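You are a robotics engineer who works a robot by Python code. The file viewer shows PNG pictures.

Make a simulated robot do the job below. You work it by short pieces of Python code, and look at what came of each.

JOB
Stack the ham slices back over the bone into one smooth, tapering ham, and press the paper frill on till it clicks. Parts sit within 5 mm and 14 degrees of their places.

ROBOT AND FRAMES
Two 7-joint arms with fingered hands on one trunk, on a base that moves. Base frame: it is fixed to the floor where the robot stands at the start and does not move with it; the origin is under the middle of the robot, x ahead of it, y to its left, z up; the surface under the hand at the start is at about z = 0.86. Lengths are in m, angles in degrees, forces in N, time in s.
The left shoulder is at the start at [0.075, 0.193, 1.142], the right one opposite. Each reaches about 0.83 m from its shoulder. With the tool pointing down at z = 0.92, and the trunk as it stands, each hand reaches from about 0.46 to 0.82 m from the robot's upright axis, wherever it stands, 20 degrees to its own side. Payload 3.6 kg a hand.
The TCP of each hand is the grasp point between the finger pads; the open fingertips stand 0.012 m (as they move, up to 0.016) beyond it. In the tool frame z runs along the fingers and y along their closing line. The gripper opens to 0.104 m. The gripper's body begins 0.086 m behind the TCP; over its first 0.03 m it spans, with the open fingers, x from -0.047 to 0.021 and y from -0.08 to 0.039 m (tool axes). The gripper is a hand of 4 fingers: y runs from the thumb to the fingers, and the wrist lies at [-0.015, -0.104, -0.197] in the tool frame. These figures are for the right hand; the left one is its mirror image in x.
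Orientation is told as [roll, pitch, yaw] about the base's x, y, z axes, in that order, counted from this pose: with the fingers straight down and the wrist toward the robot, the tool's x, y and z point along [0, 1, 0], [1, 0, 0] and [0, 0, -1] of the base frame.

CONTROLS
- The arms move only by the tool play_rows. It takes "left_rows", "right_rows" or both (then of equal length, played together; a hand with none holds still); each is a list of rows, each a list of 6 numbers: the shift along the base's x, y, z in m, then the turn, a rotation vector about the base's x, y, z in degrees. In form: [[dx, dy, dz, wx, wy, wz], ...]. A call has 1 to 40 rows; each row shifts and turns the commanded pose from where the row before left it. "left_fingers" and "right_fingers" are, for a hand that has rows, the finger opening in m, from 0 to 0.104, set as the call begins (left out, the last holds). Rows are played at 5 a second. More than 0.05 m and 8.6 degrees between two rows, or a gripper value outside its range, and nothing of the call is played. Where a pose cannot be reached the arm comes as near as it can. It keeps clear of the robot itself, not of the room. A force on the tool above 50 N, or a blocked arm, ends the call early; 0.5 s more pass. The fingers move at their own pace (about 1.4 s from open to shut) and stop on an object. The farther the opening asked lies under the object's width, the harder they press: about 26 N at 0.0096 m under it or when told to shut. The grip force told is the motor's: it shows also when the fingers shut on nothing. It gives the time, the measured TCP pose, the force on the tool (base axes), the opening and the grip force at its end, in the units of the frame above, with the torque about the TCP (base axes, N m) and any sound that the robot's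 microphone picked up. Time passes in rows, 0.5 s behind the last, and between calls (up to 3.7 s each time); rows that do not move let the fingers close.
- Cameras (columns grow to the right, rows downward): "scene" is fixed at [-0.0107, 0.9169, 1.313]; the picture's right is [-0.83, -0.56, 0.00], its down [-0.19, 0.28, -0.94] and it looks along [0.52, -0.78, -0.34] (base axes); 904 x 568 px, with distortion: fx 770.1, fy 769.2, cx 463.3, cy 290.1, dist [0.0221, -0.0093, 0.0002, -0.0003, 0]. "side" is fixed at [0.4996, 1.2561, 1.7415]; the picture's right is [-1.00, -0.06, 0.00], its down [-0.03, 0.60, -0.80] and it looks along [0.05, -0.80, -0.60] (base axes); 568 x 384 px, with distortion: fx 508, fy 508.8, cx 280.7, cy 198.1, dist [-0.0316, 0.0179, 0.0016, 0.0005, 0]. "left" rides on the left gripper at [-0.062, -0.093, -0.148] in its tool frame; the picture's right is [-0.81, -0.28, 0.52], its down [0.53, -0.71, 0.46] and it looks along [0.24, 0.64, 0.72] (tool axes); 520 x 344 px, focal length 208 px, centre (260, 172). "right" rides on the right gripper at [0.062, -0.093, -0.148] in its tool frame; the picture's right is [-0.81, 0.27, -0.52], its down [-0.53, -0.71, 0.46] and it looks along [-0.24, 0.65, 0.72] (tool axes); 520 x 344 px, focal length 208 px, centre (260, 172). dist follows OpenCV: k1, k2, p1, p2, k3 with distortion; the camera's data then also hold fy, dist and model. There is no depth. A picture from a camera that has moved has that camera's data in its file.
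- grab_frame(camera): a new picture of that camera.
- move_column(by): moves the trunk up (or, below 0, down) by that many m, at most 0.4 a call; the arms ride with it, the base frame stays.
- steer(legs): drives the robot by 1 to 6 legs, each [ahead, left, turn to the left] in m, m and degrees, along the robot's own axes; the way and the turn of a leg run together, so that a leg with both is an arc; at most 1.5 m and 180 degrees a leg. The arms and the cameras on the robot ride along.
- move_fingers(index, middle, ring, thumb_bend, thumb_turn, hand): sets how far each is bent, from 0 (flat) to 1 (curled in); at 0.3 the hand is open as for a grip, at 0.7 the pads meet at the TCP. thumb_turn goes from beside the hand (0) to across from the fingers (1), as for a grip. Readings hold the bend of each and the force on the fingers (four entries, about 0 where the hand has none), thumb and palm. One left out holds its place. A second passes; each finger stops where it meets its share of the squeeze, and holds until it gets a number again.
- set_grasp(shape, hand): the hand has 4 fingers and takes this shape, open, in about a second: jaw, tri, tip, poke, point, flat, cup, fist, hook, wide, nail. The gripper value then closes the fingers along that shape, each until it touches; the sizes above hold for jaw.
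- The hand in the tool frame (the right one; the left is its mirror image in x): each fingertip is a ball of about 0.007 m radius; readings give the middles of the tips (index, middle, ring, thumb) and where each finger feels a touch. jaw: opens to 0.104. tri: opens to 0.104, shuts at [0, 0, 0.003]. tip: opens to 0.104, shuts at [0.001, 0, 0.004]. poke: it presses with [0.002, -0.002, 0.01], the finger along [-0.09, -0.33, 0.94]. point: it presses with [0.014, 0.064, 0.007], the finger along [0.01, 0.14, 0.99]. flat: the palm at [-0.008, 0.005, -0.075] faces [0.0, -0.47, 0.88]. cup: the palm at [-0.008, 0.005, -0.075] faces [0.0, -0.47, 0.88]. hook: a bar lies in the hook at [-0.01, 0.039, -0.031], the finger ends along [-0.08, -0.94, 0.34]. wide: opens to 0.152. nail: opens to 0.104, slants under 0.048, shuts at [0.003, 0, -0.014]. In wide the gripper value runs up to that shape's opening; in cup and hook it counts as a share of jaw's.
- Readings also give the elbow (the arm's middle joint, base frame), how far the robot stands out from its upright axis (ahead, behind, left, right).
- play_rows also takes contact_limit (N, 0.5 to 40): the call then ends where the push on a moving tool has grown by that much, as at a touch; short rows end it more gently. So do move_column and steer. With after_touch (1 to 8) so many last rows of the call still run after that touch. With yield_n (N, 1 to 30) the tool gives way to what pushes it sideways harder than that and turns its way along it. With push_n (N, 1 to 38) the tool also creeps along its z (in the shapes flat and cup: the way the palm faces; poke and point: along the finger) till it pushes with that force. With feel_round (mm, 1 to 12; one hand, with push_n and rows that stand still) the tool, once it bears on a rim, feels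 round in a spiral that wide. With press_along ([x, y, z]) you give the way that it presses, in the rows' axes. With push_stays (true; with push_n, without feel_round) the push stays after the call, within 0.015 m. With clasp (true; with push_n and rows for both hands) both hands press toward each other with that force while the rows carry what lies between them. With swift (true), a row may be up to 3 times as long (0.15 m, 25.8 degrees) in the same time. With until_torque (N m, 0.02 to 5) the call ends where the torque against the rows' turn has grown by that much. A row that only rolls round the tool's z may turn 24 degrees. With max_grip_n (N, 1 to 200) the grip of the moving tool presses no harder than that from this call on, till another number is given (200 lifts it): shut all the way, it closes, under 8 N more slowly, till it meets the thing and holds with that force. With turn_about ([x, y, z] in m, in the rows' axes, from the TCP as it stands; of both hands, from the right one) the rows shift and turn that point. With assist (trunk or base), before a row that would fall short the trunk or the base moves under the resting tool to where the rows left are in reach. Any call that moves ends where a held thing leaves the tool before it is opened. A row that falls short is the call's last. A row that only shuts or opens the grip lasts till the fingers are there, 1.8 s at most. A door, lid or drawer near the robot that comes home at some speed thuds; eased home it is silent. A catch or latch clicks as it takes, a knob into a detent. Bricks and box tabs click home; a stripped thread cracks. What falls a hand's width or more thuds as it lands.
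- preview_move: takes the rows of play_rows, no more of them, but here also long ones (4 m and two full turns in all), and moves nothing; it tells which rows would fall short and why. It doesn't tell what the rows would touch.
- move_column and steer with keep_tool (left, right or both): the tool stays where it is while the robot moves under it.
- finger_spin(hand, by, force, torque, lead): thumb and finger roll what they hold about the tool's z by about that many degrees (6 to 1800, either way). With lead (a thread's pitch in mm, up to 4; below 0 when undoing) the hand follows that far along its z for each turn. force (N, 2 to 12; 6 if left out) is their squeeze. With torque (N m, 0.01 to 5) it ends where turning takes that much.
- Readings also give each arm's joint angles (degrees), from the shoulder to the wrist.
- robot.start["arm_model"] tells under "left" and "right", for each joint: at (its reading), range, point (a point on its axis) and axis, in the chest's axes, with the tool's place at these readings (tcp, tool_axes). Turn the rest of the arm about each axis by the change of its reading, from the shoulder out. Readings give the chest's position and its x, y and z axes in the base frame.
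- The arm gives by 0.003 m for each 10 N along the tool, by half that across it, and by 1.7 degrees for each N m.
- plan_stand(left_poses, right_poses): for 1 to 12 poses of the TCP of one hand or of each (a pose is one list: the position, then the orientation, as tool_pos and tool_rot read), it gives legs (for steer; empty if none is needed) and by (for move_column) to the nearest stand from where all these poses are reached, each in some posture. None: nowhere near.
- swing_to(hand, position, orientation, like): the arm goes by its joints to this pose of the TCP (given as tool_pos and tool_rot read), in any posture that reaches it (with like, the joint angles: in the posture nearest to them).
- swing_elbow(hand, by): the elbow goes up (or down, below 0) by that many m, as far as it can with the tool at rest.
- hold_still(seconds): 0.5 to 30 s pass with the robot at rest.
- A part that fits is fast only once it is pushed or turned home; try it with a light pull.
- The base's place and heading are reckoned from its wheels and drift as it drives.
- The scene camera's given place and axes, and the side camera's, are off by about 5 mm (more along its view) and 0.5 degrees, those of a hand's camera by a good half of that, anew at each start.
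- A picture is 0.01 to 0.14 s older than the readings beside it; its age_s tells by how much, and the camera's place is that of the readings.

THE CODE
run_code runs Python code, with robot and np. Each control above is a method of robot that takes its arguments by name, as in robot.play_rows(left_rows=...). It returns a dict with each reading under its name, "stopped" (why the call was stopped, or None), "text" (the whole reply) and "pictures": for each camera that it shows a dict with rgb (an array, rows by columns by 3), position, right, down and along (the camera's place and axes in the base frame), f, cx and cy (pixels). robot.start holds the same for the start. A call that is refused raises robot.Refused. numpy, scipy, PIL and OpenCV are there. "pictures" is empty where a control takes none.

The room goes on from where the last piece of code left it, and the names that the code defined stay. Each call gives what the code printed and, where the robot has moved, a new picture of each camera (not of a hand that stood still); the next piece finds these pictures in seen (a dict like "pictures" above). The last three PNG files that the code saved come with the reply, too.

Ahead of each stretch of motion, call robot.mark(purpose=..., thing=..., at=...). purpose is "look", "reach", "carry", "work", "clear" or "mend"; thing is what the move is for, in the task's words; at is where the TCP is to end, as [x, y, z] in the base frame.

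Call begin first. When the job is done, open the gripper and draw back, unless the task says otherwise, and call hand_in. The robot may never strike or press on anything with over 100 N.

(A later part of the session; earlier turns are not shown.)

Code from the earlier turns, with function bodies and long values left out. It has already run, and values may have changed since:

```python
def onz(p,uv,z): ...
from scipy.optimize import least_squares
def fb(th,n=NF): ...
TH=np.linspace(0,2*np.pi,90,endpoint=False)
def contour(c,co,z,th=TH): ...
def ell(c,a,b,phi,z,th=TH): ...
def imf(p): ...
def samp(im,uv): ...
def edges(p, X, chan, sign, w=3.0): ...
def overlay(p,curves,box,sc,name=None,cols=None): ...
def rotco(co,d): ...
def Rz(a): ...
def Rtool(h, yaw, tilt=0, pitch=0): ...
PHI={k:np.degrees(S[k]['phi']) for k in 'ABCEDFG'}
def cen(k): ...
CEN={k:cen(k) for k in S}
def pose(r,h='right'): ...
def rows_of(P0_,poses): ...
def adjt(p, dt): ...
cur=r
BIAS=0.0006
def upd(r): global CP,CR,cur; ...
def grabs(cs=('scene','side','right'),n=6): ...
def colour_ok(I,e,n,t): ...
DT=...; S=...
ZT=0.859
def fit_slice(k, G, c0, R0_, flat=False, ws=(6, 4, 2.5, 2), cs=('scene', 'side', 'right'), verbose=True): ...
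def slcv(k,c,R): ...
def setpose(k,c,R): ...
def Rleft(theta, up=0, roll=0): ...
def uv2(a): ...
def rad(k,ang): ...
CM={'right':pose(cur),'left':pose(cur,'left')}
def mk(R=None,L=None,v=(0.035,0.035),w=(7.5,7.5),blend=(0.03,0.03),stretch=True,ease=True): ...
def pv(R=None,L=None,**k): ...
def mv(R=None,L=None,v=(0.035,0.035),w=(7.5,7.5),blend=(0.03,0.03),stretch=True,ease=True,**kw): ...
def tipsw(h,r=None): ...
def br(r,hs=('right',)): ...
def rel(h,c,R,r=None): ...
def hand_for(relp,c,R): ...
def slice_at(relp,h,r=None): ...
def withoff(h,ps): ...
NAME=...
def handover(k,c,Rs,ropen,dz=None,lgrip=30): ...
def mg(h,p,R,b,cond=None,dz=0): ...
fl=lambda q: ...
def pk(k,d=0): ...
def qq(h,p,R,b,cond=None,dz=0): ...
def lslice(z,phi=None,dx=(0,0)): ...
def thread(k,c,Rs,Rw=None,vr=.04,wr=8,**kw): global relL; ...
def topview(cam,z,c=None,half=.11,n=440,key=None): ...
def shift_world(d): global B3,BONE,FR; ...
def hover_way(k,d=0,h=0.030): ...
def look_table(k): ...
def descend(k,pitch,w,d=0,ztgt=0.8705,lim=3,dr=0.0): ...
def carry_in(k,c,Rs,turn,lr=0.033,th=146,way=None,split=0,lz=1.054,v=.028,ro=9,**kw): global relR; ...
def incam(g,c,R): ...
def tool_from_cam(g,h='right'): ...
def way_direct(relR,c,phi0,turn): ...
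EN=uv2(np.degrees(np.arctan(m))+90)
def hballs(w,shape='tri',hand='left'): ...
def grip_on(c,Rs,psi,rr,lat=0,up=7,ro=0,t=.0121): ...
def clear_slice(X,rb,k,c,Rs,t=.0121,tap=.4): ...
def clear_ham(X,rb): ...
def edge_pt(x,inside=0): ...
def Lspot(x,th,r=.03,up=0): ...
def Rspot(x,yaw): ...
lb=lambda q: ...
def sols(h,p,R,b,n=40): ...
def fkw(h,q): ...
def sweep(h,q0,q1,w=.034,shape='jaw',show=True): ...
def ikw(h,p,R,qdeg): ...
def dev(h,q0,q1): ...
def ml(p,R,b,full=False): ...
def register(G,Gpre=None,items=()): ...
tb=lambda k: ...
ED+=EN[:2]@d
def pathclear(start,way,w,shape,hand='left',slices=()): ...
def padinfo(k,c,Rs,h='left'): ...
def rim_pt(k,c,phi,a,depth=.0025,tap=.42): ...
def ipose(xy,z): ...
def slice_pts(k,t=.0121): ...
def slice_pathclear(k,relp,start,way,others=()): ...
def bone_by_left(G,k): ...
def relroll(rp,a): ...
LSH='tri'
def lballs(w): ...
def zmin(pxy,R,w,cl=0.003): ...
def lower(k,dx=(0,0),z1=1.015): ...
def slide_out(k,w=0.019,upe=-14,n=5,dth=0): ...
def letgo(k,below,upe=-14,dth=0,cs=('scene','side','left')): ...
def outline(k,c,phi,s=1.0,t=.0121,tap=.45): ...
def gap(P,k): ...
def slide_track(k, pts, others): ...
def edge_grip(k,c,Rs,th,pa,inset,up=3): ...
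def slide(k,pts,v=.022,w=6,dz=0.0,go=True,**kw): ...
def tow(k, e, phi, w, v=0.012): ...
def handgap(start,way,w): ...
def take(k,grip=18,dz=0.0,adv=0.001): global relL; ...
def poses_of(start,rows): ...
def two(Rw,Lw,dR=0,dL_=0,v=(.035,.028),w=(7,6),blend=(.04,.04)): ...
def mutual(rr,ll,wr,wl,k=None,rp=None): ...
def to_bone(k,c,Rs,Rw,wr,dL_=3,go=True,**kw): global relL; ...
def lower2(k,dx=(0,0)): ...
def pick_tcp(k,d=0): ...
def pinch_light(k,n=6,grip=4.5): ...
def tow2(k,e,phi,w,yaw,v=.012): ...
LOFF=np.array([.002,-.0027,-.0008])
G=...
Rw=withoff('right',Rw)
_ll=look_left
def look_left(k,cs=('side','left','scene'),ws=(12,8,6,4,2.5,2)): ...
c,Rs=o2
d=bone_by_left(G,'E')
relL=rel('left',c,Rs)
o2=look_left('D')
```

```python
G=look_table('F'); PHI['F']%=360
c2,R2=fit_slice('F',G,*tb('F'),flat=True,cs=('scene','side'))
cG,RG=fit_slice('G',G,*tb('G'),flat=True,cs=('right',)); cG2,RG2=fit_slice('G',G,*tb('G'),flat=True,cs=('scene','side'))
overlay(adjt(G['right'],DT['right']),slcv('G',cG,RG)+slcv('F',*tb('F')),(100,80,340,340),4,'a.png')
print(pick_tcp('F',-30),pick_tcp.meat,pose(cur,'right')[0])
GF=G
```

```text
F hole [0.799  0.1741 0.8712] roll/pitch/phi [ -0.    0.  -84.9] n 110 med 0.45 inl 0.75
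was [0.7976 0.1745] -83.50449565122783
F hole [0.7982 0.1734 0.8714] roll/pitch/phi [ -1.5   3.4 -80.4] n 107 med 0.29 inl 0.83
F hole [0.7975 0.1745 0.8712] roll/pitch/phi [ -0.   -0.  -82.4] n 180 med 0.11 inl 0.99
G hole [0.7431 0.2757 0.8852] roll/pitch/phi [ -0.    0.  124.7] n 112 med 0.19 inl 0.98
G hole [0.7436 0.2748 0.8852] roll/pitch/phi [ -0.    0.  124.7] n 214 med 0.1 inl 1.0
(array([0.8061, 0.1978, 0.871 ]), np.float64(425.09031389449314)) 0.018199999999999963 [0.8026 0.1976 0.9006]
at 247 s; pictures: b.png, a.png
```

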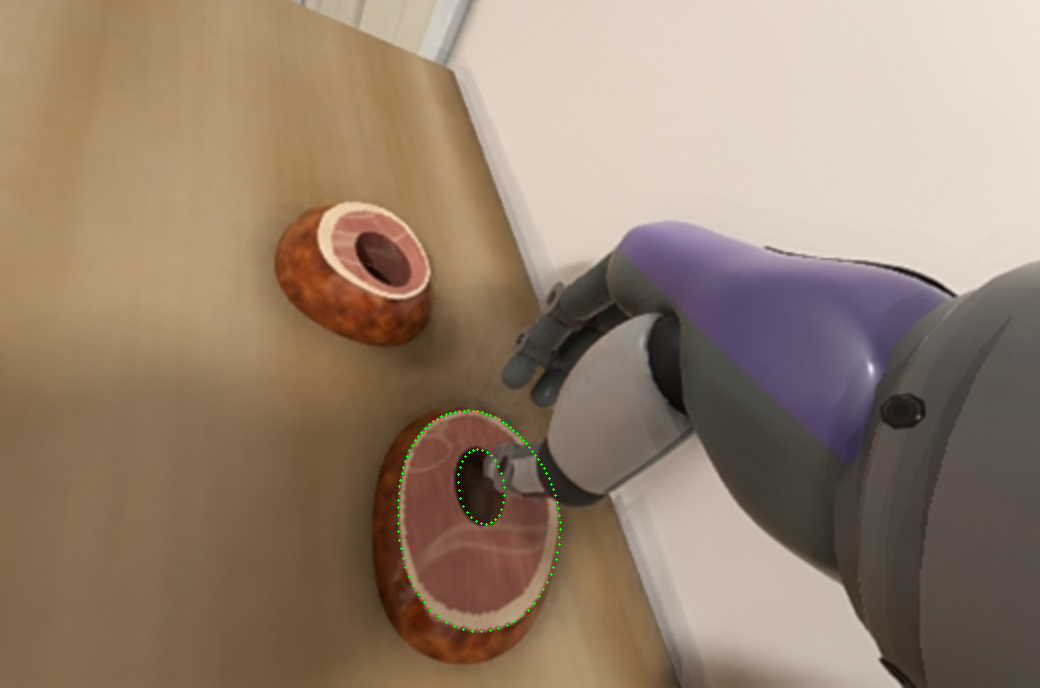

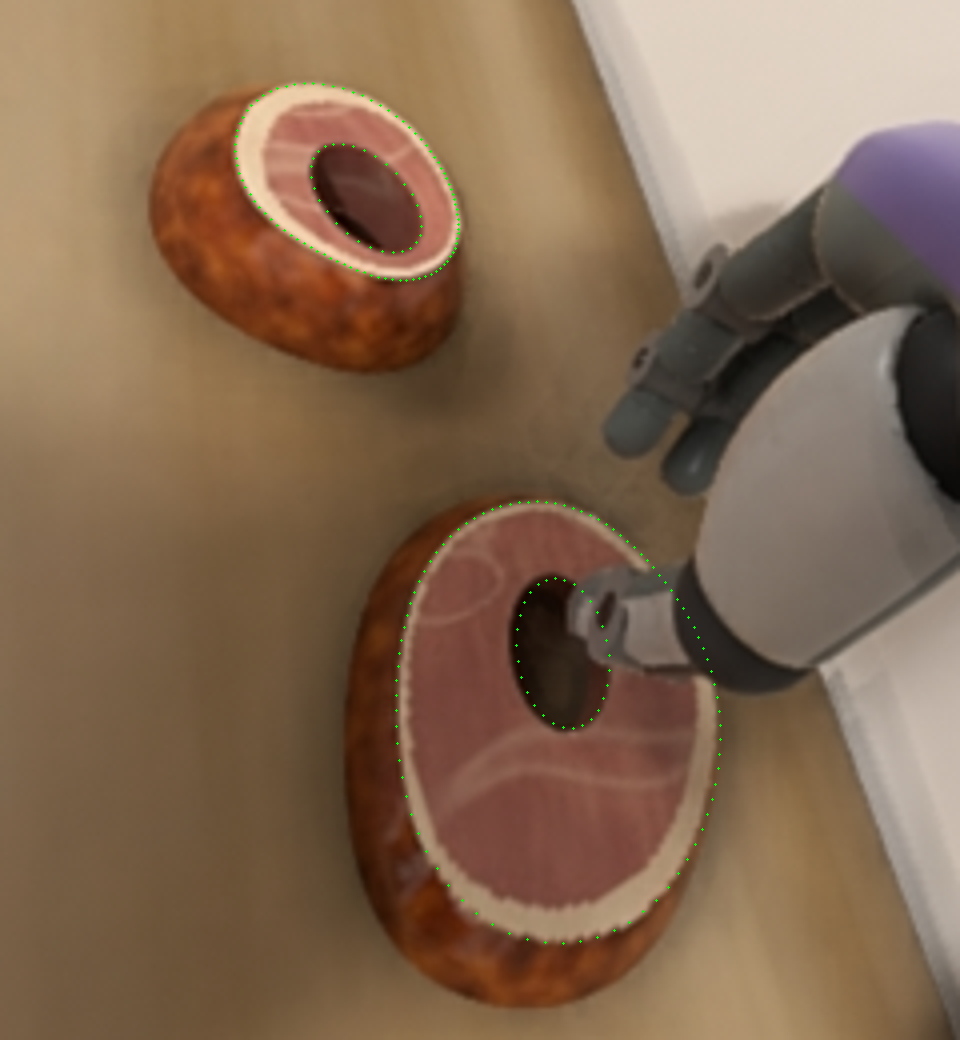

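```python
setpose('F',np.array([.7983,.1743,.8712]),Rz(-83)); PHI['F']%=360
r=descend('F',-2.2,.027,-30)
G=grabs(('right',),3)
overlay(adjt(G['right'],DT['right']),slcv('F',*tb('F')),(150,140,350,344),4,'a.png')
```

```text
target [0.8046 0.1982 0.8691]
t 248.9 stopped stopped in row 8 (right hand): the force on the tool changed by as much as was asked; the commanded pose now lies on the row's line, as far along as the tool got
R [0.8039, 0.1974, 0.8733] [-0.1, -2.6, 66.8] F [-0.4, 1.1, 0.0]  T [0.01, -0.01, -0.02]
  w 0.0277 grip 0.0 ff [0.1, 0.0, 0.0, 0.0, 0.1, 0.0] tips [[8.0, 20.0, 4.2], [-8.6, 20.8, 4.2], [-25.9, -6.6, -55.2], [0.3, -21.8, 3.5]]
  tip z [0.87   0.8701 0.9282 0.8688] elbow [0.5318, -0.0643, 1.1129] q [112.2, 67.6, -92.2, 61.6, 116.6, -46.7, -40.3]
at 249 s; pictures: scene, right, side, a.png
```

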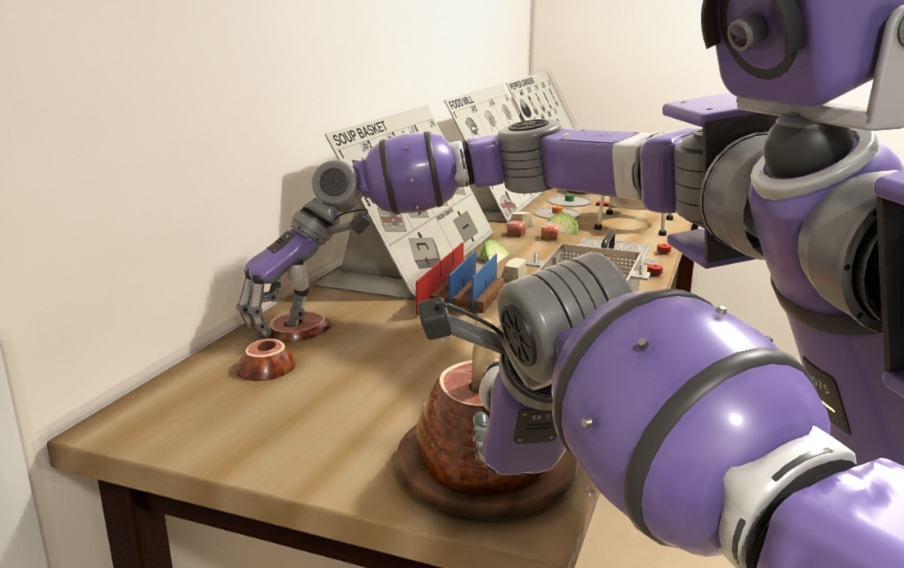

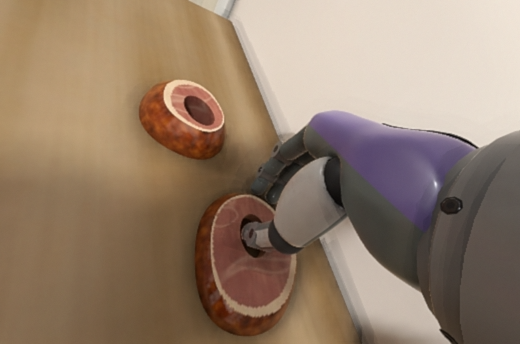

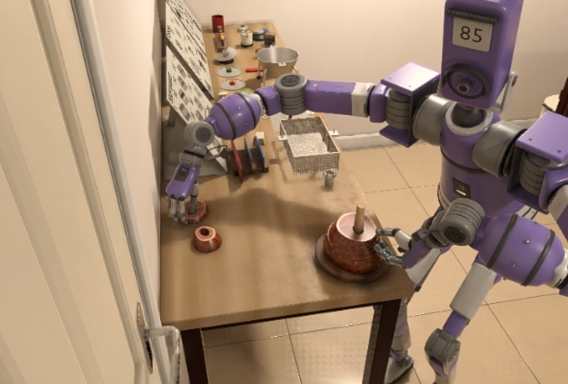

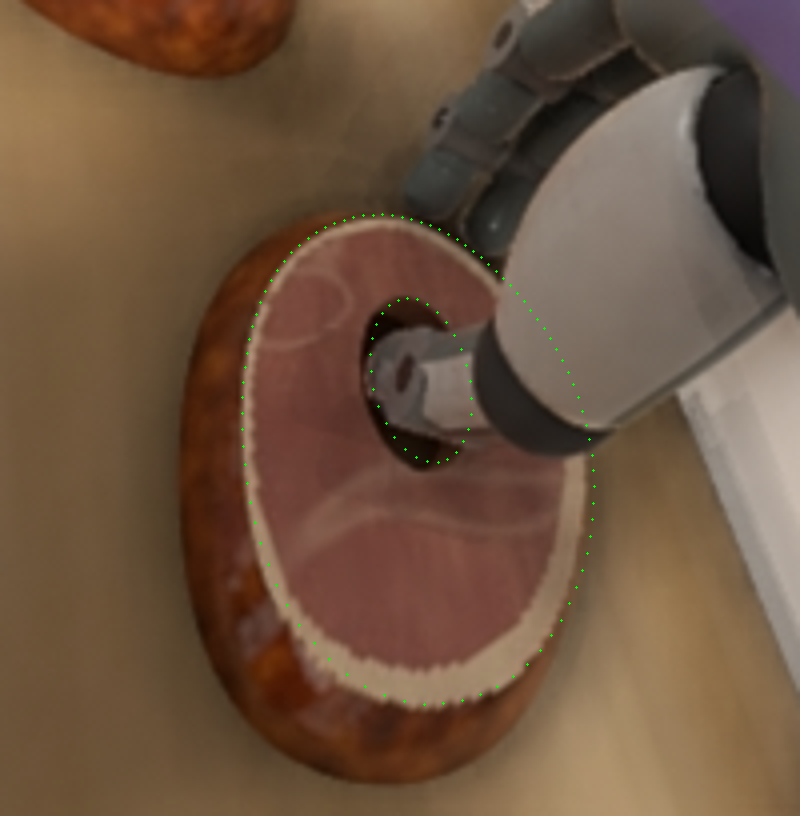

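```python
r=pinch_light('F')
```

```text
t 250.9 stopped None
R [0.8052, 0.1982, 0.8735] [-0.1, -2.6, 66.7] F [-0.3, -0.1, 1.0] [0.05, 0.32, 0.31] T [0.02, -0.06, 0.05]
  w 0.0178 grip 4.9 ff [1.0, 2.1, 0.0, 0.0, 3.1, 0.0] tips [[8.9, 15.8, 2.7], [-8.4, 16.2, 4.1], [-25.2, -6.2, -63.6], [-0.4, -14.5, 2.7]]
  touch [[7.9, 11.9, 6.9], [-6.0, 11.3, 9.2], None, [-1.6, -8.9, 2.8]]
  tip z [0.8715 0.8702 0.9368 0.8701] elbow [0.5318, -0.0643, 1.1129] q [112.1, 67.7, -92.2, 61.4, 116.7, -46.8, -40.5]
F hole [0.7983 0.1726 0.8712] roll/pitch/phi [ -0.    0.  -84.7] n 97 med 0.43 inl 0.76
was [0.7983 0.1743] 277.0
F hole [0.7972 0.1716 0.8708] roll/pitch/phi [  0.1   4.9 -74.6] n 96 med 0.37 inl 0.9
at 251 s; pictures: scene, right, side, b.png
```

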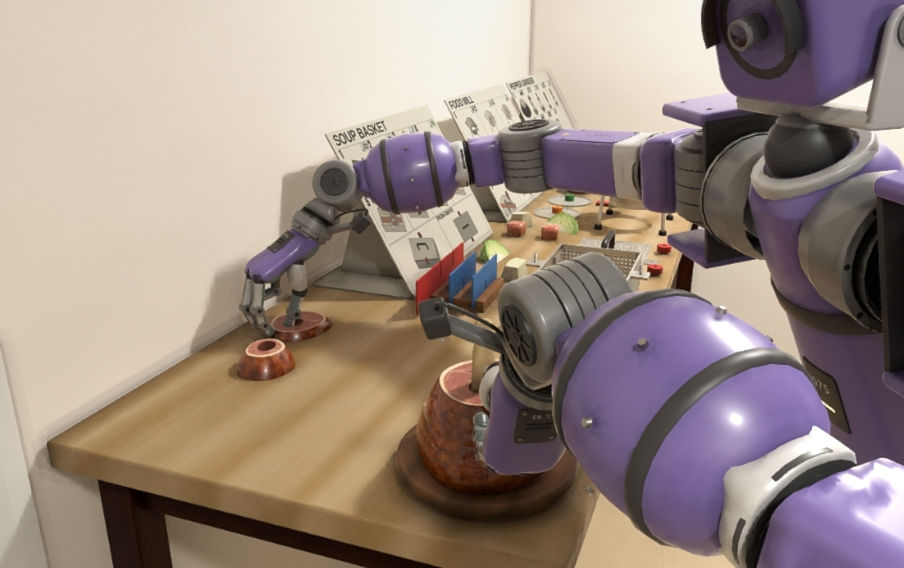

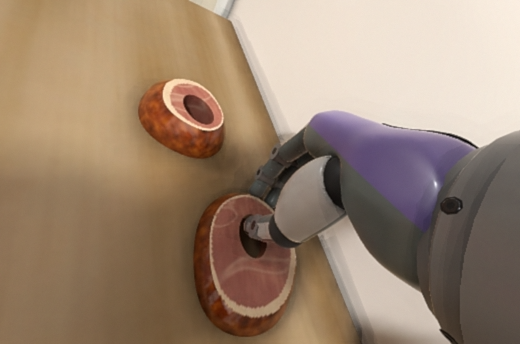

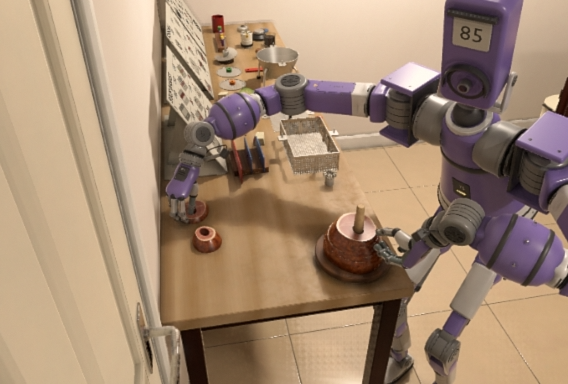

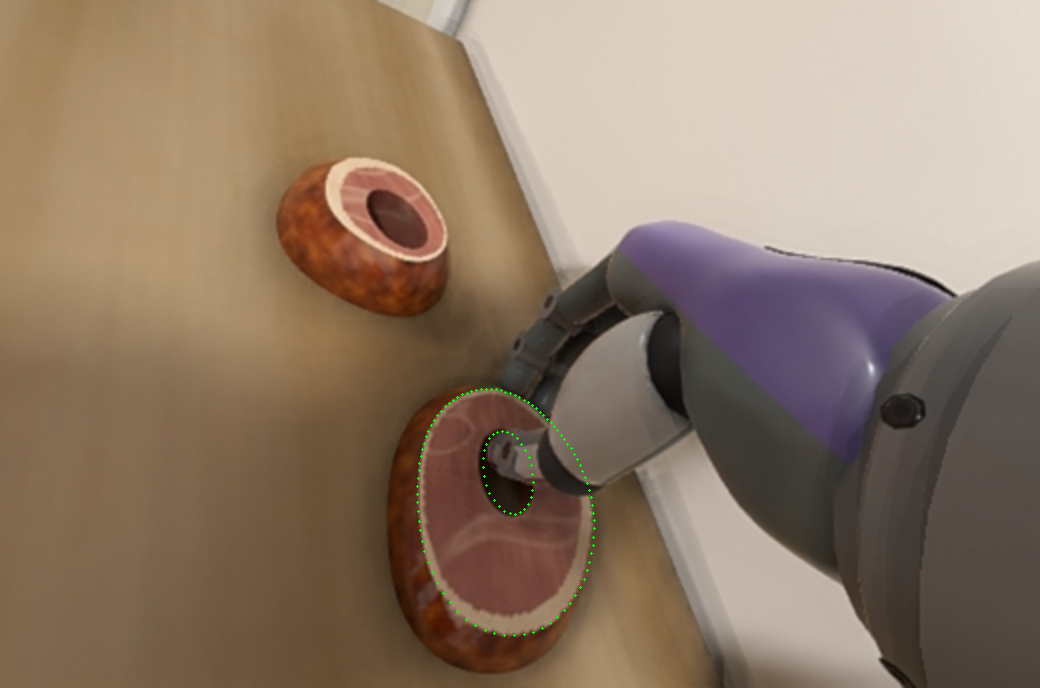

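```python
e=edge_pt(.525,.038)
pts=[(0.725,0.176,-84),(0.650,0.225,-82),(0.575,0.35,-78),(e[0],e[1],-75)]
print(slide_track('F',[(*S['F']['c'],PHI['F']-360)]+pts,['G']))
c,Rs=tb('F'); rl=rel('right',c,Rs)
Rw=withoff('right',[hand_for(rl,np.array([x,y,c[2]]),Rz(ph)) for x,y,ph in pts])
print(pathclear(CM['right'],Rw,.018,'tri','right',slices=[('G',*tb('G'))]))
Lw=withoff('left',[(np.array([.315,.445,.985]),Rleft(134,-9)),(np.array([.42,.545,.915]),Rleft(137,0)),(np.array([.472,.552,.864]),Rleft(137,3))])
print(pathclear(CM['left'],Lw,.028,LSH))
rr,ll=two(Rw,Lw,0,0,v=(.022,.03),w=(6,6),blend=(.05,.04)); print(len(rr),mutual(rr,ll,.018,.028))
print([l for l in robot.preview_move(right_rows=rr,left_rows=ll)['text'].split('\n') if 'fingertips' not in l])
```

```text
{'G': 19, 'board': 60}
{'bone': 80.8, 'stack': 70.3, 'board': 91.3, 'table': 7.0, 'G': 4.4}
{'bone': 41.7, 'stack': 20.6, 'board': 65.1, 'table': 61.2}
20 [436, 436, 428, 412, 398, 375, 349, 323, 291, 260, 234, 212, 190, 168, 146, 125, 104, 84, 65, 56]
['every row is in reach']
at 251 s; pictures: scene, side
```

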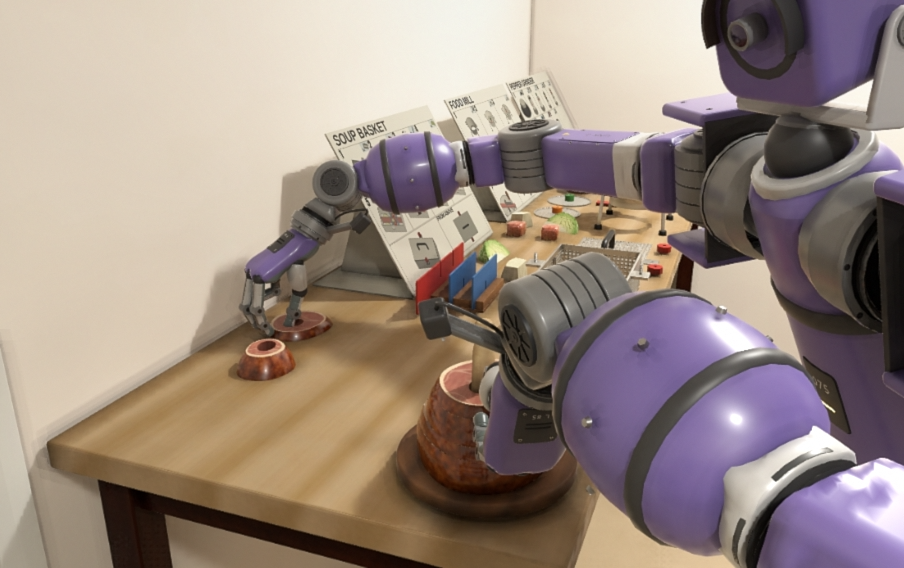

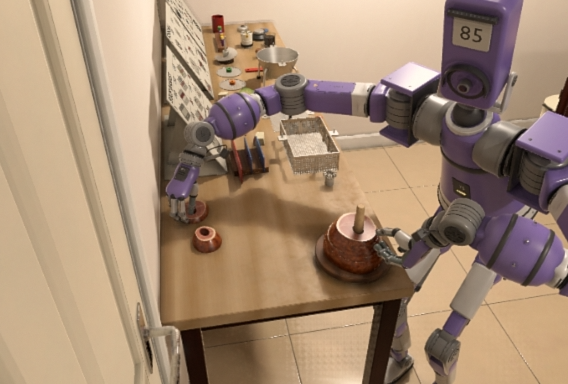

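```python
pts=[(0.735,0.152,-85),(0.640,0.190,-83),(0.572,0.35,-78),(e[0],e[1],-75)]
print(slide_track('F',[(*S['F']['c'],PHI['F']-360)]+pts,['G']))
Rw=withoff('right',[hand_for(rl,np.array([x,y,c[2]]),Rz(ph)) for x,y,ph in pts])
pc=pathclear(CM['right'],Rw,.018,'tri','right',slices=[('G',*tb('G'))]); print(pc)
rr,ll=two(Rw,Lw,0,0,v=(.02,.03),w=(6,6),blend=(.05,.04)); mu=mutual(rr,ll,.018,.028); print(len(rr),mu)
t=robot.preview_move(right_rows=rr,left_rows=ll)['text']; print([l for l in t.split('\n') if 'fingertips' not in l])
if 'short' not in t and pc['G']>15 and min(mu)>30:
    robot.mark(purpose='carry',thing=NAME['F']+' (slide it to the table edge)',at=[float(v) for v in Rw[-1][0]])
    r=upd(robot.play_rows(right_rows=rr,left_rows=ll,left_fingers=0.028)); CM['right']=Rw[-1]; CM['left']=Lw[-1]; br(r,('right','left'))
    k='F'; c,Rs=slice_at(rl,'right'); print('pred',c,np.degrees(np.arctan2(Rs[1,0],Rs[0,0])))
    G=grabs(('scene','side','right','left'),3)
    c,Rs=fit_slice(k,G,[c[0],c[1],S[k]['z']],Rz(np.degrees(np.arctan2(Rs[1,0],Rs[0,0]))),flat=True,cs=('right',),ws=(10,6,4,2.5,2)); fit_slice(k,G,c,Rs,cs=('right',))
    c2,R2=fit_slice(k,G,c,Rs,flat=True,cs=('scene','side'))
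    overlay(adjt(G['right'],DT['right']),slcv(k,c,Rs),(150,140,350,344),4,'b.png'); setpose(k,c,Rs); PHI[k]%=360
    print('inside edge: right cam',round((ED-c[:2]@EN[:2])*1e3,1),'fixed',round((ED-c2[:2]@EN[:2])*1e3,1))
```

```text
{'G': 38, 'board': 59}
{'bone': 80.2, 'stack': 69.7, 'board': 89.8, 'table': 7.0, 'G': 24.5}
24 [439, 446, 444, 435, 426, 407, 386, 364, 337, 310, 288, 268, 249, 230, 210, 191, 172, 153, 134, 116, 98, 80, 64, 56]
['every row is in reach']
t 256.1 stopped None
R [0.5324, 0.4727, 0.876] [0.0, -2.3, 76.3] F [0.5, -0.6, 2.4]  T [-0.01, -0.04, 0.07]
  w 0.0167 grip 4.1 ff [0.3, 2.6, 0.0, 0.0, 3.2, 0.0] tips [[9.1, 15.5, 2.7], [-9.6, 15.2, 3.6], [-26.3, -5.3, -63.3], [-0.4, -14.5, 2.7]]
  touch [None, [-5.1, 11.1, 10.3], None, [-0.6, -9.6, 2.9]]
  tip z [0.8739 0.873  0.939  0.8727] elbow [0.5455, 0.0758, 1.1087] q [114.4, 41.9, -94.5, 97.5, 63.9, -47.4, 33.5]
L [0.4737, 0.552, 0.8657] [179.9, 87.2, -42.9] F [0.5, 0.3, -0.1]  T [0.01, 0.02, 0.01]
  w 0.0291 grip 0.0 ff [0.1, 0.0, 0.0, 0.1, 0.0, 0.0] tips [[-8.5, 21.1, 3.9], [7.5, 20.7, 2.7], [25.7, -6.4, -54.6], [-0.2, -21.9, 3.1]]
  tip z [0.8448 0.8452 0.8694 0.8877] elbow [0.0464, 0.5811, 1.0043] q [90.2, 31.4, -68.5, 64.9, -61.1, 59.3, -76.0]
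pred [0.5298 0.4463 0.8738] -75.05451915959847
F hole [0.5325 0.4471 0.8712] roll/pitch/phi [ -0.    0.  -73.1] n 101 med 0.46 inl 0.7
F hole [0.5321 0.4465 0.8706] roll/pitch/phi [ -0.6   3.7 -67.2] n 102 med 0.33 inl 0.83
F hole [0.5317 0.4477 0.8712] roll/pitch/phi [ -0.    0.  -78.2] n 163 med 0.25 inl 0.88
inside edge: right cam 38.7 fixed 38.0
at 256 s; pictures: scene, right, left, side, b.png
```

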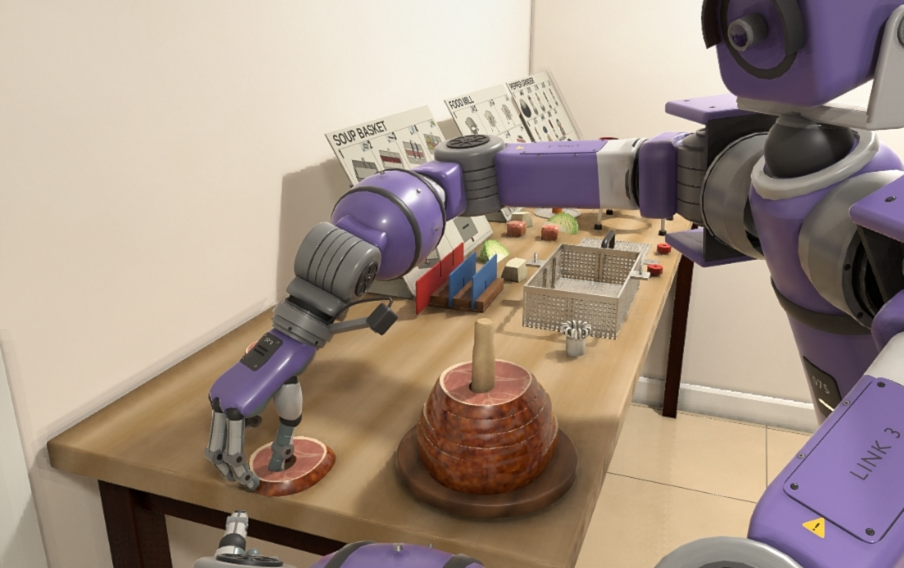

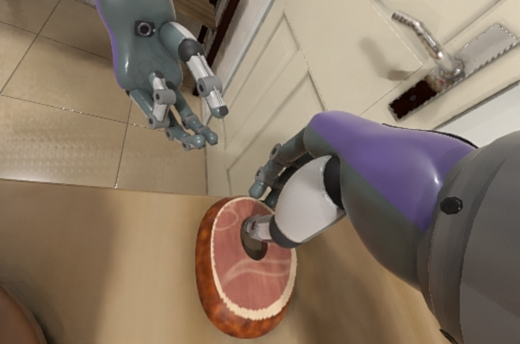

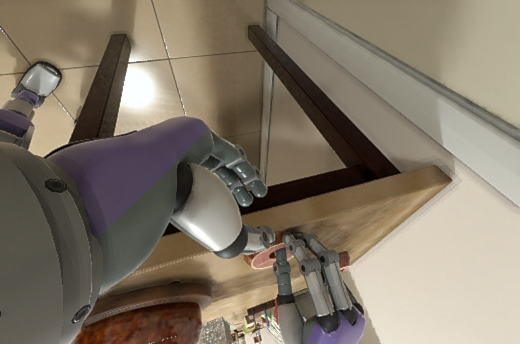

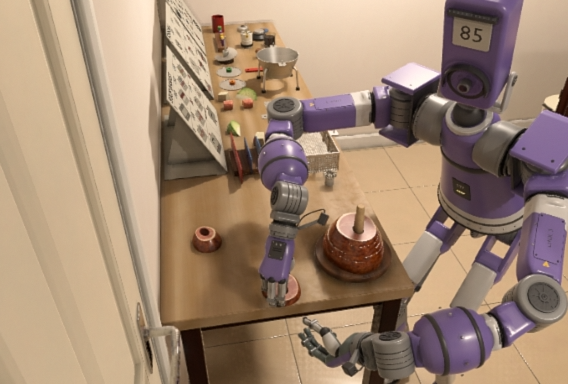

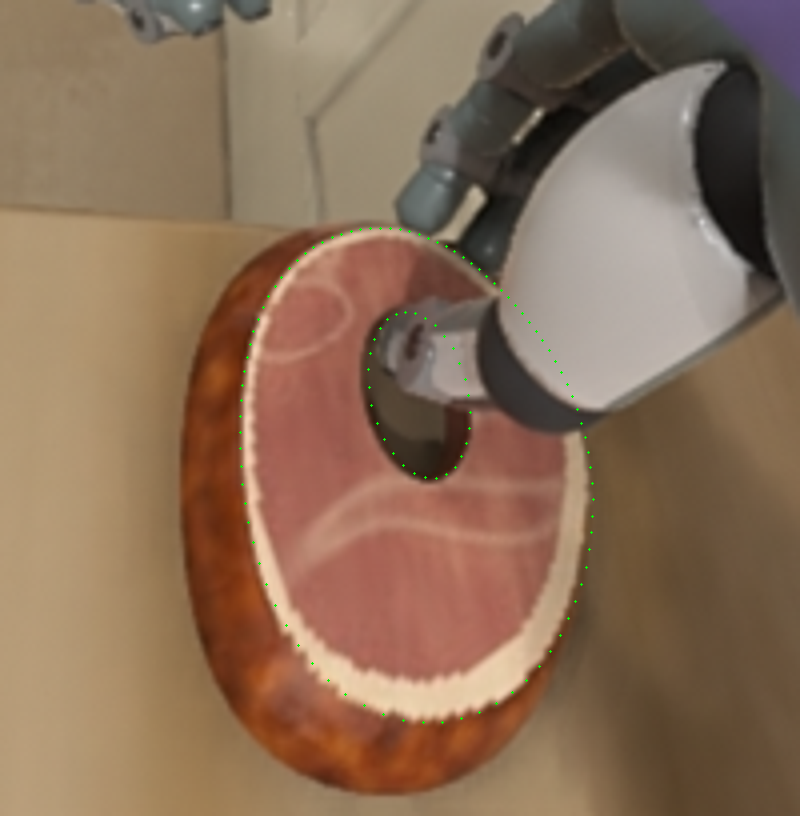

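```python
print(BIAS)
def harm(co,phi):
    return [ (round(np.hypot(co[2*n-1],co[2*n])*1e3,1), round(((np.degrees(np.arctan2(co[2*n],co[2*n-1]))/n-phi)+180/n)%(360/n)-180/n,1)) for n in (1,2,3)]
for k in 'ABCEDFG': print(k,round(S[k]['co'][0]*1e3,1),harm(S[k]['co'],np.degrees(S[k]['phi'])))
```

```text
0.0006
A 73.0 [(np.float64(16.5), np.float64(-0.8)), (np.float64(6.5), np.float64(1.2)), (np.float64(1.4), np.float64(-24.9))]
B 68.4 [(np.float64(15.0), np.float64(-0.7)), (np.float64(6.3), np.float64(2.6)), (np.float64(1.4), np.float64(-24.6))]
C 62.9 [(np.float64(14.2), np.float64(0.4)), (np.float64(5.7), np.float64(3.5)), (np.float64(1.3), np.float64(-24.3))]
E 56.7 [(np.float64(12.3), np.float64(-0.3)), (np.float64(5.1), np.float64(-1.3)), (np.float64(1.2), np.float64(-23.6))]
D 49.1 [(np.float64(10.9), np.float64(-1.3)), (np.float64(4.1), np.float64(1.1)), (np.float64(0.9), np.float64(-26.0))]
F 41.3 [(np.float64(9.2), np.float64(-0.6)), (np.float64(3.4), np.float64(5.1)), (np.float64(0.7), np.float64(-23.0))]
G 27.1 [(np.float64(5.7), np.float64(-0.2)), (np.float64(2.7), np.float64(2.0)), (np.float64(0.5), np.float64(-32.6))]
at 256 s; pictures: none, as the robot has not moved
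```

```python
import copy
def reshape(k,Gs,c,Rs,cs=('right',),it=3):
    z=c[2]; ph=np.arctan2(Rs[1,0],Rs[0,0]); s=S[k]; co=rotco(s['co'],ph-s['phi']); cc=c[:2].copy(); a,b=s['a'],s['b']; ph2=ph
    for w in (4,3,2)[:it]:
        PO=[];PH=[]
        for cn in cs:
            C=adjt(Gs[cn],DT[cn]); I=imf(Gs[cn])
            X=contour(cc,co,z); e,sg,n=edges(C,X,I[...,1],-1,w); ins=np.stack([samp(I[...,j],e-7*n) for j in range(3)],-1); ok=(sg>10)&(ins[:,0]>1.15*ins[:,2])&(ins[:,0]>80); PO.append(onz(C,e[ok],z))
            X=ell(cc,a,b,ph2,z,TH[::2]); e,sg,n=edges(C,X,I[...,0],1,w); ok=(sg>6)&colour_ok(I,e,n,1); PH.append(onz(C,e[ok],z))
        PO=np.vstack(PO)[:,:2]; PH=np.vstack(PH)[:,:2]
        def rh(x):
            d=(PH-x[:2])@Rz(np.degrees(x[4]))[:2,:2]; return np.r_[(np.hypot(d[:,0]/x[2],d[:,1]/x[3])-1)*14,(x[2]/x[3]-1.41)*10]
        f=least_squares(rh,[*cc,a,b,ph2],loss='cauchy',f_scale=.3,x_scale=[1e-3]*4+[.05]); cc=f.x[:2]; a,b,ph2=f.x[2:]
        d=PO-cc; A=fb(np.arctan2(d[:,1],d[:,0])); rr=np.linalg.norm(d,axis=1); co0=co.copy()
        g=least_squares(lambda x:np.r_[(A@x-rr)*1e3,(x-co0)[5:]*1e3*1.5],co,loss='cauchy',f_scale=.4,x_scale=1e-3); co=g.x
    print('hole',cc,round(a*1e3,1),round(b*1e3,1),'axis',round(np.degrees(ph2),1),'nH',len(PH),'nO',len(PO),'r0',round(co[0]*1e3,1),harm(co,np.degrees(ph2)))
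    return cc,a,b,ph2,co
Fa=reshape('F',GF,np.array([.799,.1741,.8712]),Rz(-84))
Fb=reshape('F',G,*tb('F'))
Fc=reshape('F',G,np.array([.5317,.4477,.8712]),Rz(-76),cs=('scene',))
Ga=reshape('G',GF,cG,RG)
```

```text
hole [0.7983 0.1742] 17.2 12.5 axis -82.9 nH 38 nO 81 r0 40.8 [(np.float64(9.1), np.float64(-1.0)), (np.float64(3.7), np.float64(2.2)), (np.float64(0.8), np.float64(-23.1))]
hole [0.5317 0.4473] 17.3 12.4 axis -72.6 nH 34 nO 77 r0 40.7 [(np.float64(9.3), np.float64(-0.6)), (np.float64(3.7), np.float64(1.8)), (np.float64(0.9), np.float64(-24.1))]
hole [0.5317 0.4477] 17.7 13.0 axis -74.0 nH 37 nO 82 r0 40.4 [(np.float64(9.2), np.float64(-6.0)), (np.float64(3.4), np.float64(4.4)), (np.float64(1.1), np.float64(-26.5))]
hole [0.7432 0.2756] 16.8 12.0 axis 124.7 nH 45 nO 87 r0 27.2 [(np.float64(6.0), np.float64(-0.7)), (np.float64(2.3), np.float64(1.3)), (np.float64(0.5), np.float64(-27.7))]
at 256 s; pictures: none, as the robot has not moved
```

```python
for k,X in (('F',Fb),('G',Ga)):
    cc,a,b,ph2,co=X; S[k].update(c=cc,a=a,b=b,phi=ph2,co=co); PHI[k]=np.degrees(ph2)%360; CEN[k]=cen(k)
print([round(rad('F',a+PHI['F'])*1e3,1) for a in range(0,360,30)]); print([round(rad('G',a+PHI['G'])*1e3,1) for a in range(0,360,30)])
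def tow3(k,e,phi,w,yaw,ro,zt=.8735,back=.007,v=.012):
    R=Rtool('right',yaw,0,-1.5); p0,R0_=pose(cur,'right'); u=uv2(phi+180)
    pend=np.array([*(e[:2]+u[:2]*ro),0])-R@[0,-(w/2+.0078),.003]; pend[2]=zt
    pm=p0+(pend-p0)*.4; pm[2]=pend[2]
    Rw=withoff('right',[(pm,R),(pend,R),(pend-u*back,R)])
    rows=[[0,0,-.001,0,0,0]]; old=CM['right']; CM['right']=(old[0]+[0,0,-.001],old[1])
    rows+=mk(R=Rw[:2],v=(v,.03),w=(4,6),blend=(.01,.03))['right_rows']+[[0]*6]+rows_of(Rw[1],Rw[2:]); CM['right']=old
    t=robot.preview_move(right_rows=rows)['text']; mu=mutual(rows,[[0]*6]*len(rows),w,cur['left_gripper_width']); print(mu)
    if 'short' in t or min(mu)<20: print(t); return
    robot.mark(purpose='carry',thing=NAME[k]+' (slide it to the table edge)',at=[float(x) for x in Rw[-1][0]])
    r=upd(robot.play_rows(right_rows=rows,right_fingers=w)); CM['right']=Rw[-1]; br(r)
    G=grabs(('scene','side','right','left'),3)
    c,Rs=fit_slice(k,G,[e[0],e[1],S[k]['z']],Rz(phi),flat=True,cs=('right',),ws=(10,6,4,2.5,2)); fit_slice(k,G,c,Rs,cs=('right',))
    c2,R2=fit_slice(k,G,c,Rs,flat=True,cs=('scene','side')); c3,R3=fit_slice(k,G,c,Rs,flat=True,cs=('left',))
    overlay(adjt(G['right'],DT['right']),slcv(k,c,Rs),(130,120,350,340),4,'b.png'); overlay(adjt(G['left'],DT['left']),slcv(k,c,Rs)+[np.array([edge_pt(x)+[0,0,ZT] for x in np.arange(.4,.78,.01)])],(160,140,420,344),4,'a.png'); setpose(k,c,Rs); PHI[k]%=360
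    print('inside edge: right cam',round((ED-c[:2]@EN[:2])*1e3,1),'fixed',round((ED-c2[:2]@EN[:2])*1e3,1),'left',round((ED-c3[:2]@EN[:2])*1e3,1))
    return G
th=tipsw('right')[3]; off=(th-tb('F')[0])[:2]; print(np.linalg.norm(off),np.degrees(np.arctan2(off[1],off[0])))
G=tow3('F',edge_pt(.523,.0035),-74,.028,72,np.linalg.norm(off)+.0012)
```

```text
[53.5, 48.9, 43.2, 37.2, 33.1, 33.3, 34.3, 34.5, 34.6, 35.7, 42.0, 51.2]
[35.0, 32.1, 28.6, 24.8, 22.0, 22.1, 22.9, 22.9, 22.9, 23.9, 28.0, 33.6]
0.01154023432833072 101.72861176441884
[55, 53, 50, 46, 43, 41, 41, 44]
t 258.2 stopped None
R [0.5319, 0.5088, 0.8711] [-0.2, -1.4, 72.0] F [-0.6, 1.3, 1.4]  T [-0.02, -0.01, -0.02]
  w 0.0284 grip 0.1 ff [0.1, 0.0, 0.1, 0.0, 1.9, 0.0] tips [[8.7, 19.2, 3.5], [-9.0, 19.9, 2.8], [-24.8, -5.9, -61.0], [2.7, -18.7, 1.8]]
  touch [None, None, None, [-4.2, -20.3, 11.6]]
  tip z [0.868  0.8688 0.932  0.8688] elbow [0.5375, 0.1164, 1.1053] q [115.1, 34.5, -95.2, 90.6, 62.0, -49.6, 38.9]
F hole [0.5258 0.4842 0.8712] roll/pitch/phi [ -0.    0.  -75.4] n 98 med 0.21 inl 0.89
F hole [0.5259 0.4843 0.8709] roll/pitch/phi [  0.4   0.6 -74.9] n 95 med 0.19 inl 0.86
F hole [0.5269 0.4851 0.8712] roll/pitch/phi [ -0.    0.  -74.8] n 183 med 0.19 inl 0.98
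F hole [0.5282 0.4797 0.8712] roll/pitch/phi [  0.   -0.  -78.4] n 80 med 0.34 inl 0.91
inside edge: right cam 1.1 fixed 0.5 left 6.1
at 258 s; pictures: scene, right, side, b.png, a.png
```

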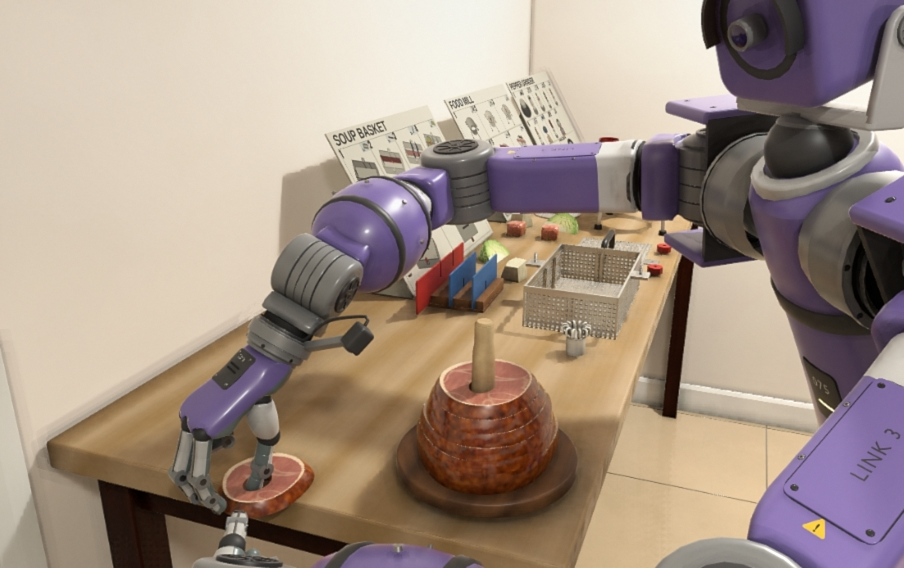

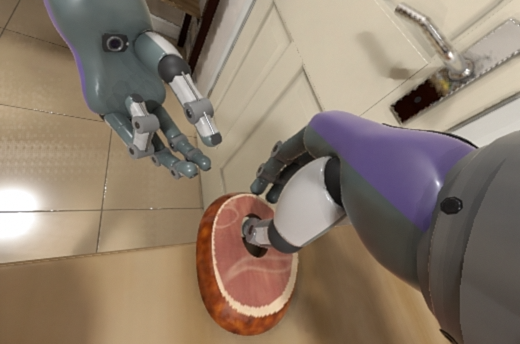

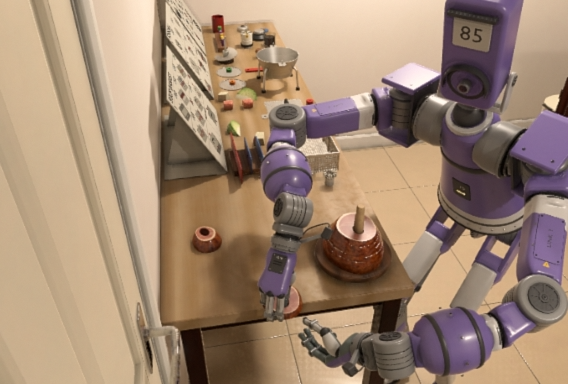

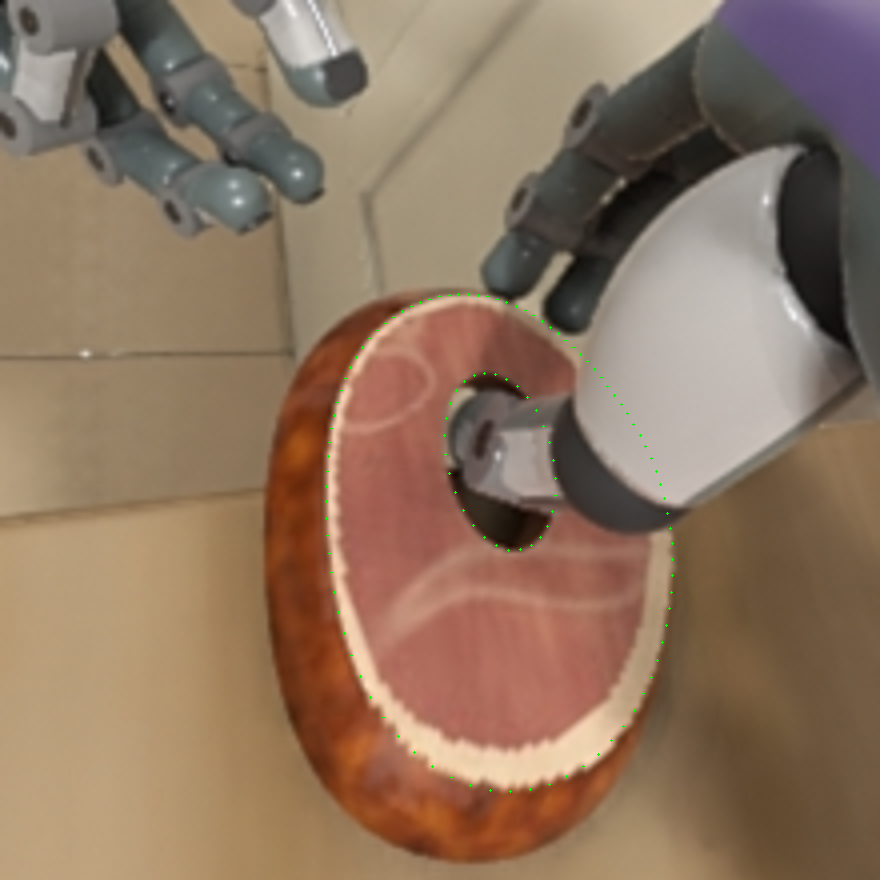

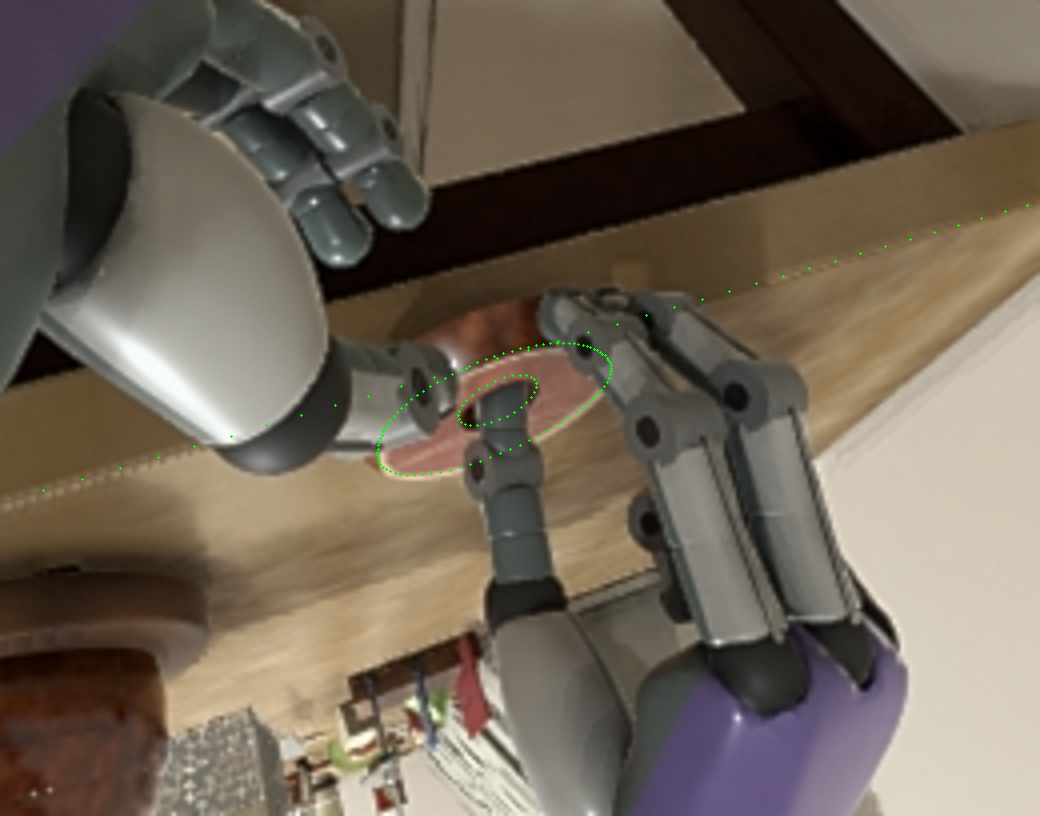

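```python
c=np.array([.5262,.4845,.8712]); Rs=Rz(-75.2); setpose('F',c,Rs); PHI['F']%=360
p,R=edge_grip('F',c,Rs,137,212,.0098)
way=[(p+uv2(137)*.02,R),(p,R)]
pc=pathclear(CM['left'],way,.028,LSH,slices=[('F',c,Rs)]); hg=handgap(CM['left'],way,.028); print(p,pc,hg)
p=p-LOFF
Lw=withoff('left',[(p+uv2(137)*.02,R),(p,R)])
if pc['table']>4 and hg>3 and pv(L=Lw,v=(.03,.010),w=(7,3),blend=(.03,.004)):
    robot.mark(purpose='reach',thing=NAME['F'],at=[float(v) for v in Lw[-1][0]])
    r=mv(L=Lw,v=(.03,.010),w=(7,3),blend=(.03,.004),contact_limit=3); br(r,('left','right'))
    G=grabs(('scene','side','right','left'),3)
    c1,R1=fit_slice('F',G,c,Rs,flat=True,cs=('right',)); c2,R2=fit_slice('F',G,c,Rs,flat=True,cs=('left',)); padinfo('F',c1,R1); padinfo('F',c2,R2)
    overlay(adjt(G['right'],DT['right']),slcv('F',c1,R1),(130,120,330,320),5,'a.png'); overlay(adjt(G['left'],DT['left']),slcv('F',c2,R2),(180,140,380,300),5,'b.png')
```

```text
[0.5056 0.5038 0.865 ] {'bone': 177.1, 'stack': 131.4, 'board': 98.4, 'table': 6.6, 'F': 7.8} 9.0
rows 7 | ['every row is in reach']
t 260.9 stopped None
L [0.5035, 0.5075, 0.8655] [-179.5, 87.2, -42.9] F [0.1, -1.1, 0.1]  T [0.02, -0.01, 0.01]
  w 0.0291 grip 0.1 ff [0.0, 0.0, 0.0, 0.0, 0.0, 0.0] tips [[-8.5, 21.1, 3.9], [7.5, 20.7, 2.7], [25.7, -6.4, -54.6], [-0.2, -21.9, 3.1]]
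  tip z [0.8446 0.845  0.8692 0.8875] elbow [0.0662, 0.5721, 1.0042] q [90.7, 27.4, -70.6, 67.7, -64.5, 54.6, -70.3]
R [0.5331, 0.5081, 0.8732] [-0.4, -1.3, 72.2] F [0.7, -0.2, 5.1]  T [-0.15, 0.02, 0.01]
  w 0.0261 grip 0.0 ff [0.0, 0.0, 0.1, 0.0, 5.1, 0.0] tips [[8.7, 19.2, 3.5], [-9.0, 19.9, 2.8], [-24.6, -6.4, -59.8], [0.1, -22.0, 4.8]]
  touch [None, None, None, [3.0, -26.6, 13.4]]
  tip z [0.8701 0.8709 0.933  0.8679] elbow [0.5381, 0.1134, 1.1086] q [115.3, 34.5, -95.1, 90.5, 62.4, -49.9, 38.6]
F hole [0.5276 0.4838 0.8712] roll/pitch/phi [ -0.    0.  -75.2] n 84 med 0.22 inl 0.82
F hole [0.5278 0.4808 0.8712] roll/pitch/phi [  0.   -0.  -64.6] n 55 med 0.2 inl 0.95
   index angle 194 r 30.2 inside top rim 4.2 n -26.6
   middle angle 225 r 30.8 inside top rim 3.8 n -26.2
   ring angle 228 r 92.1 inside top rim -57.5 n -2.0
   thumb angle 210 r 31.7 inside top rim 2.8 n 16.3
   hand in slice frame (psi,up,roll) [-148.2    2.8    0. ]
   index angle 181 r 33.0 inside top rim 1.3 n -26.6
   middle angle 210 r 32.6 inside top rim 1.9 n -26.2
   ring angle 215 r 93.7 inside top rim -59.2 n -2.0
   thumb angle 196 r 34.1 inside top rim 0.4 n 16.3
   hand in slice frame (psi,up,roll) [-158.8    2.8    0. ]
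at 261 s; pictures: scene, left, side, a.png, b.png
```

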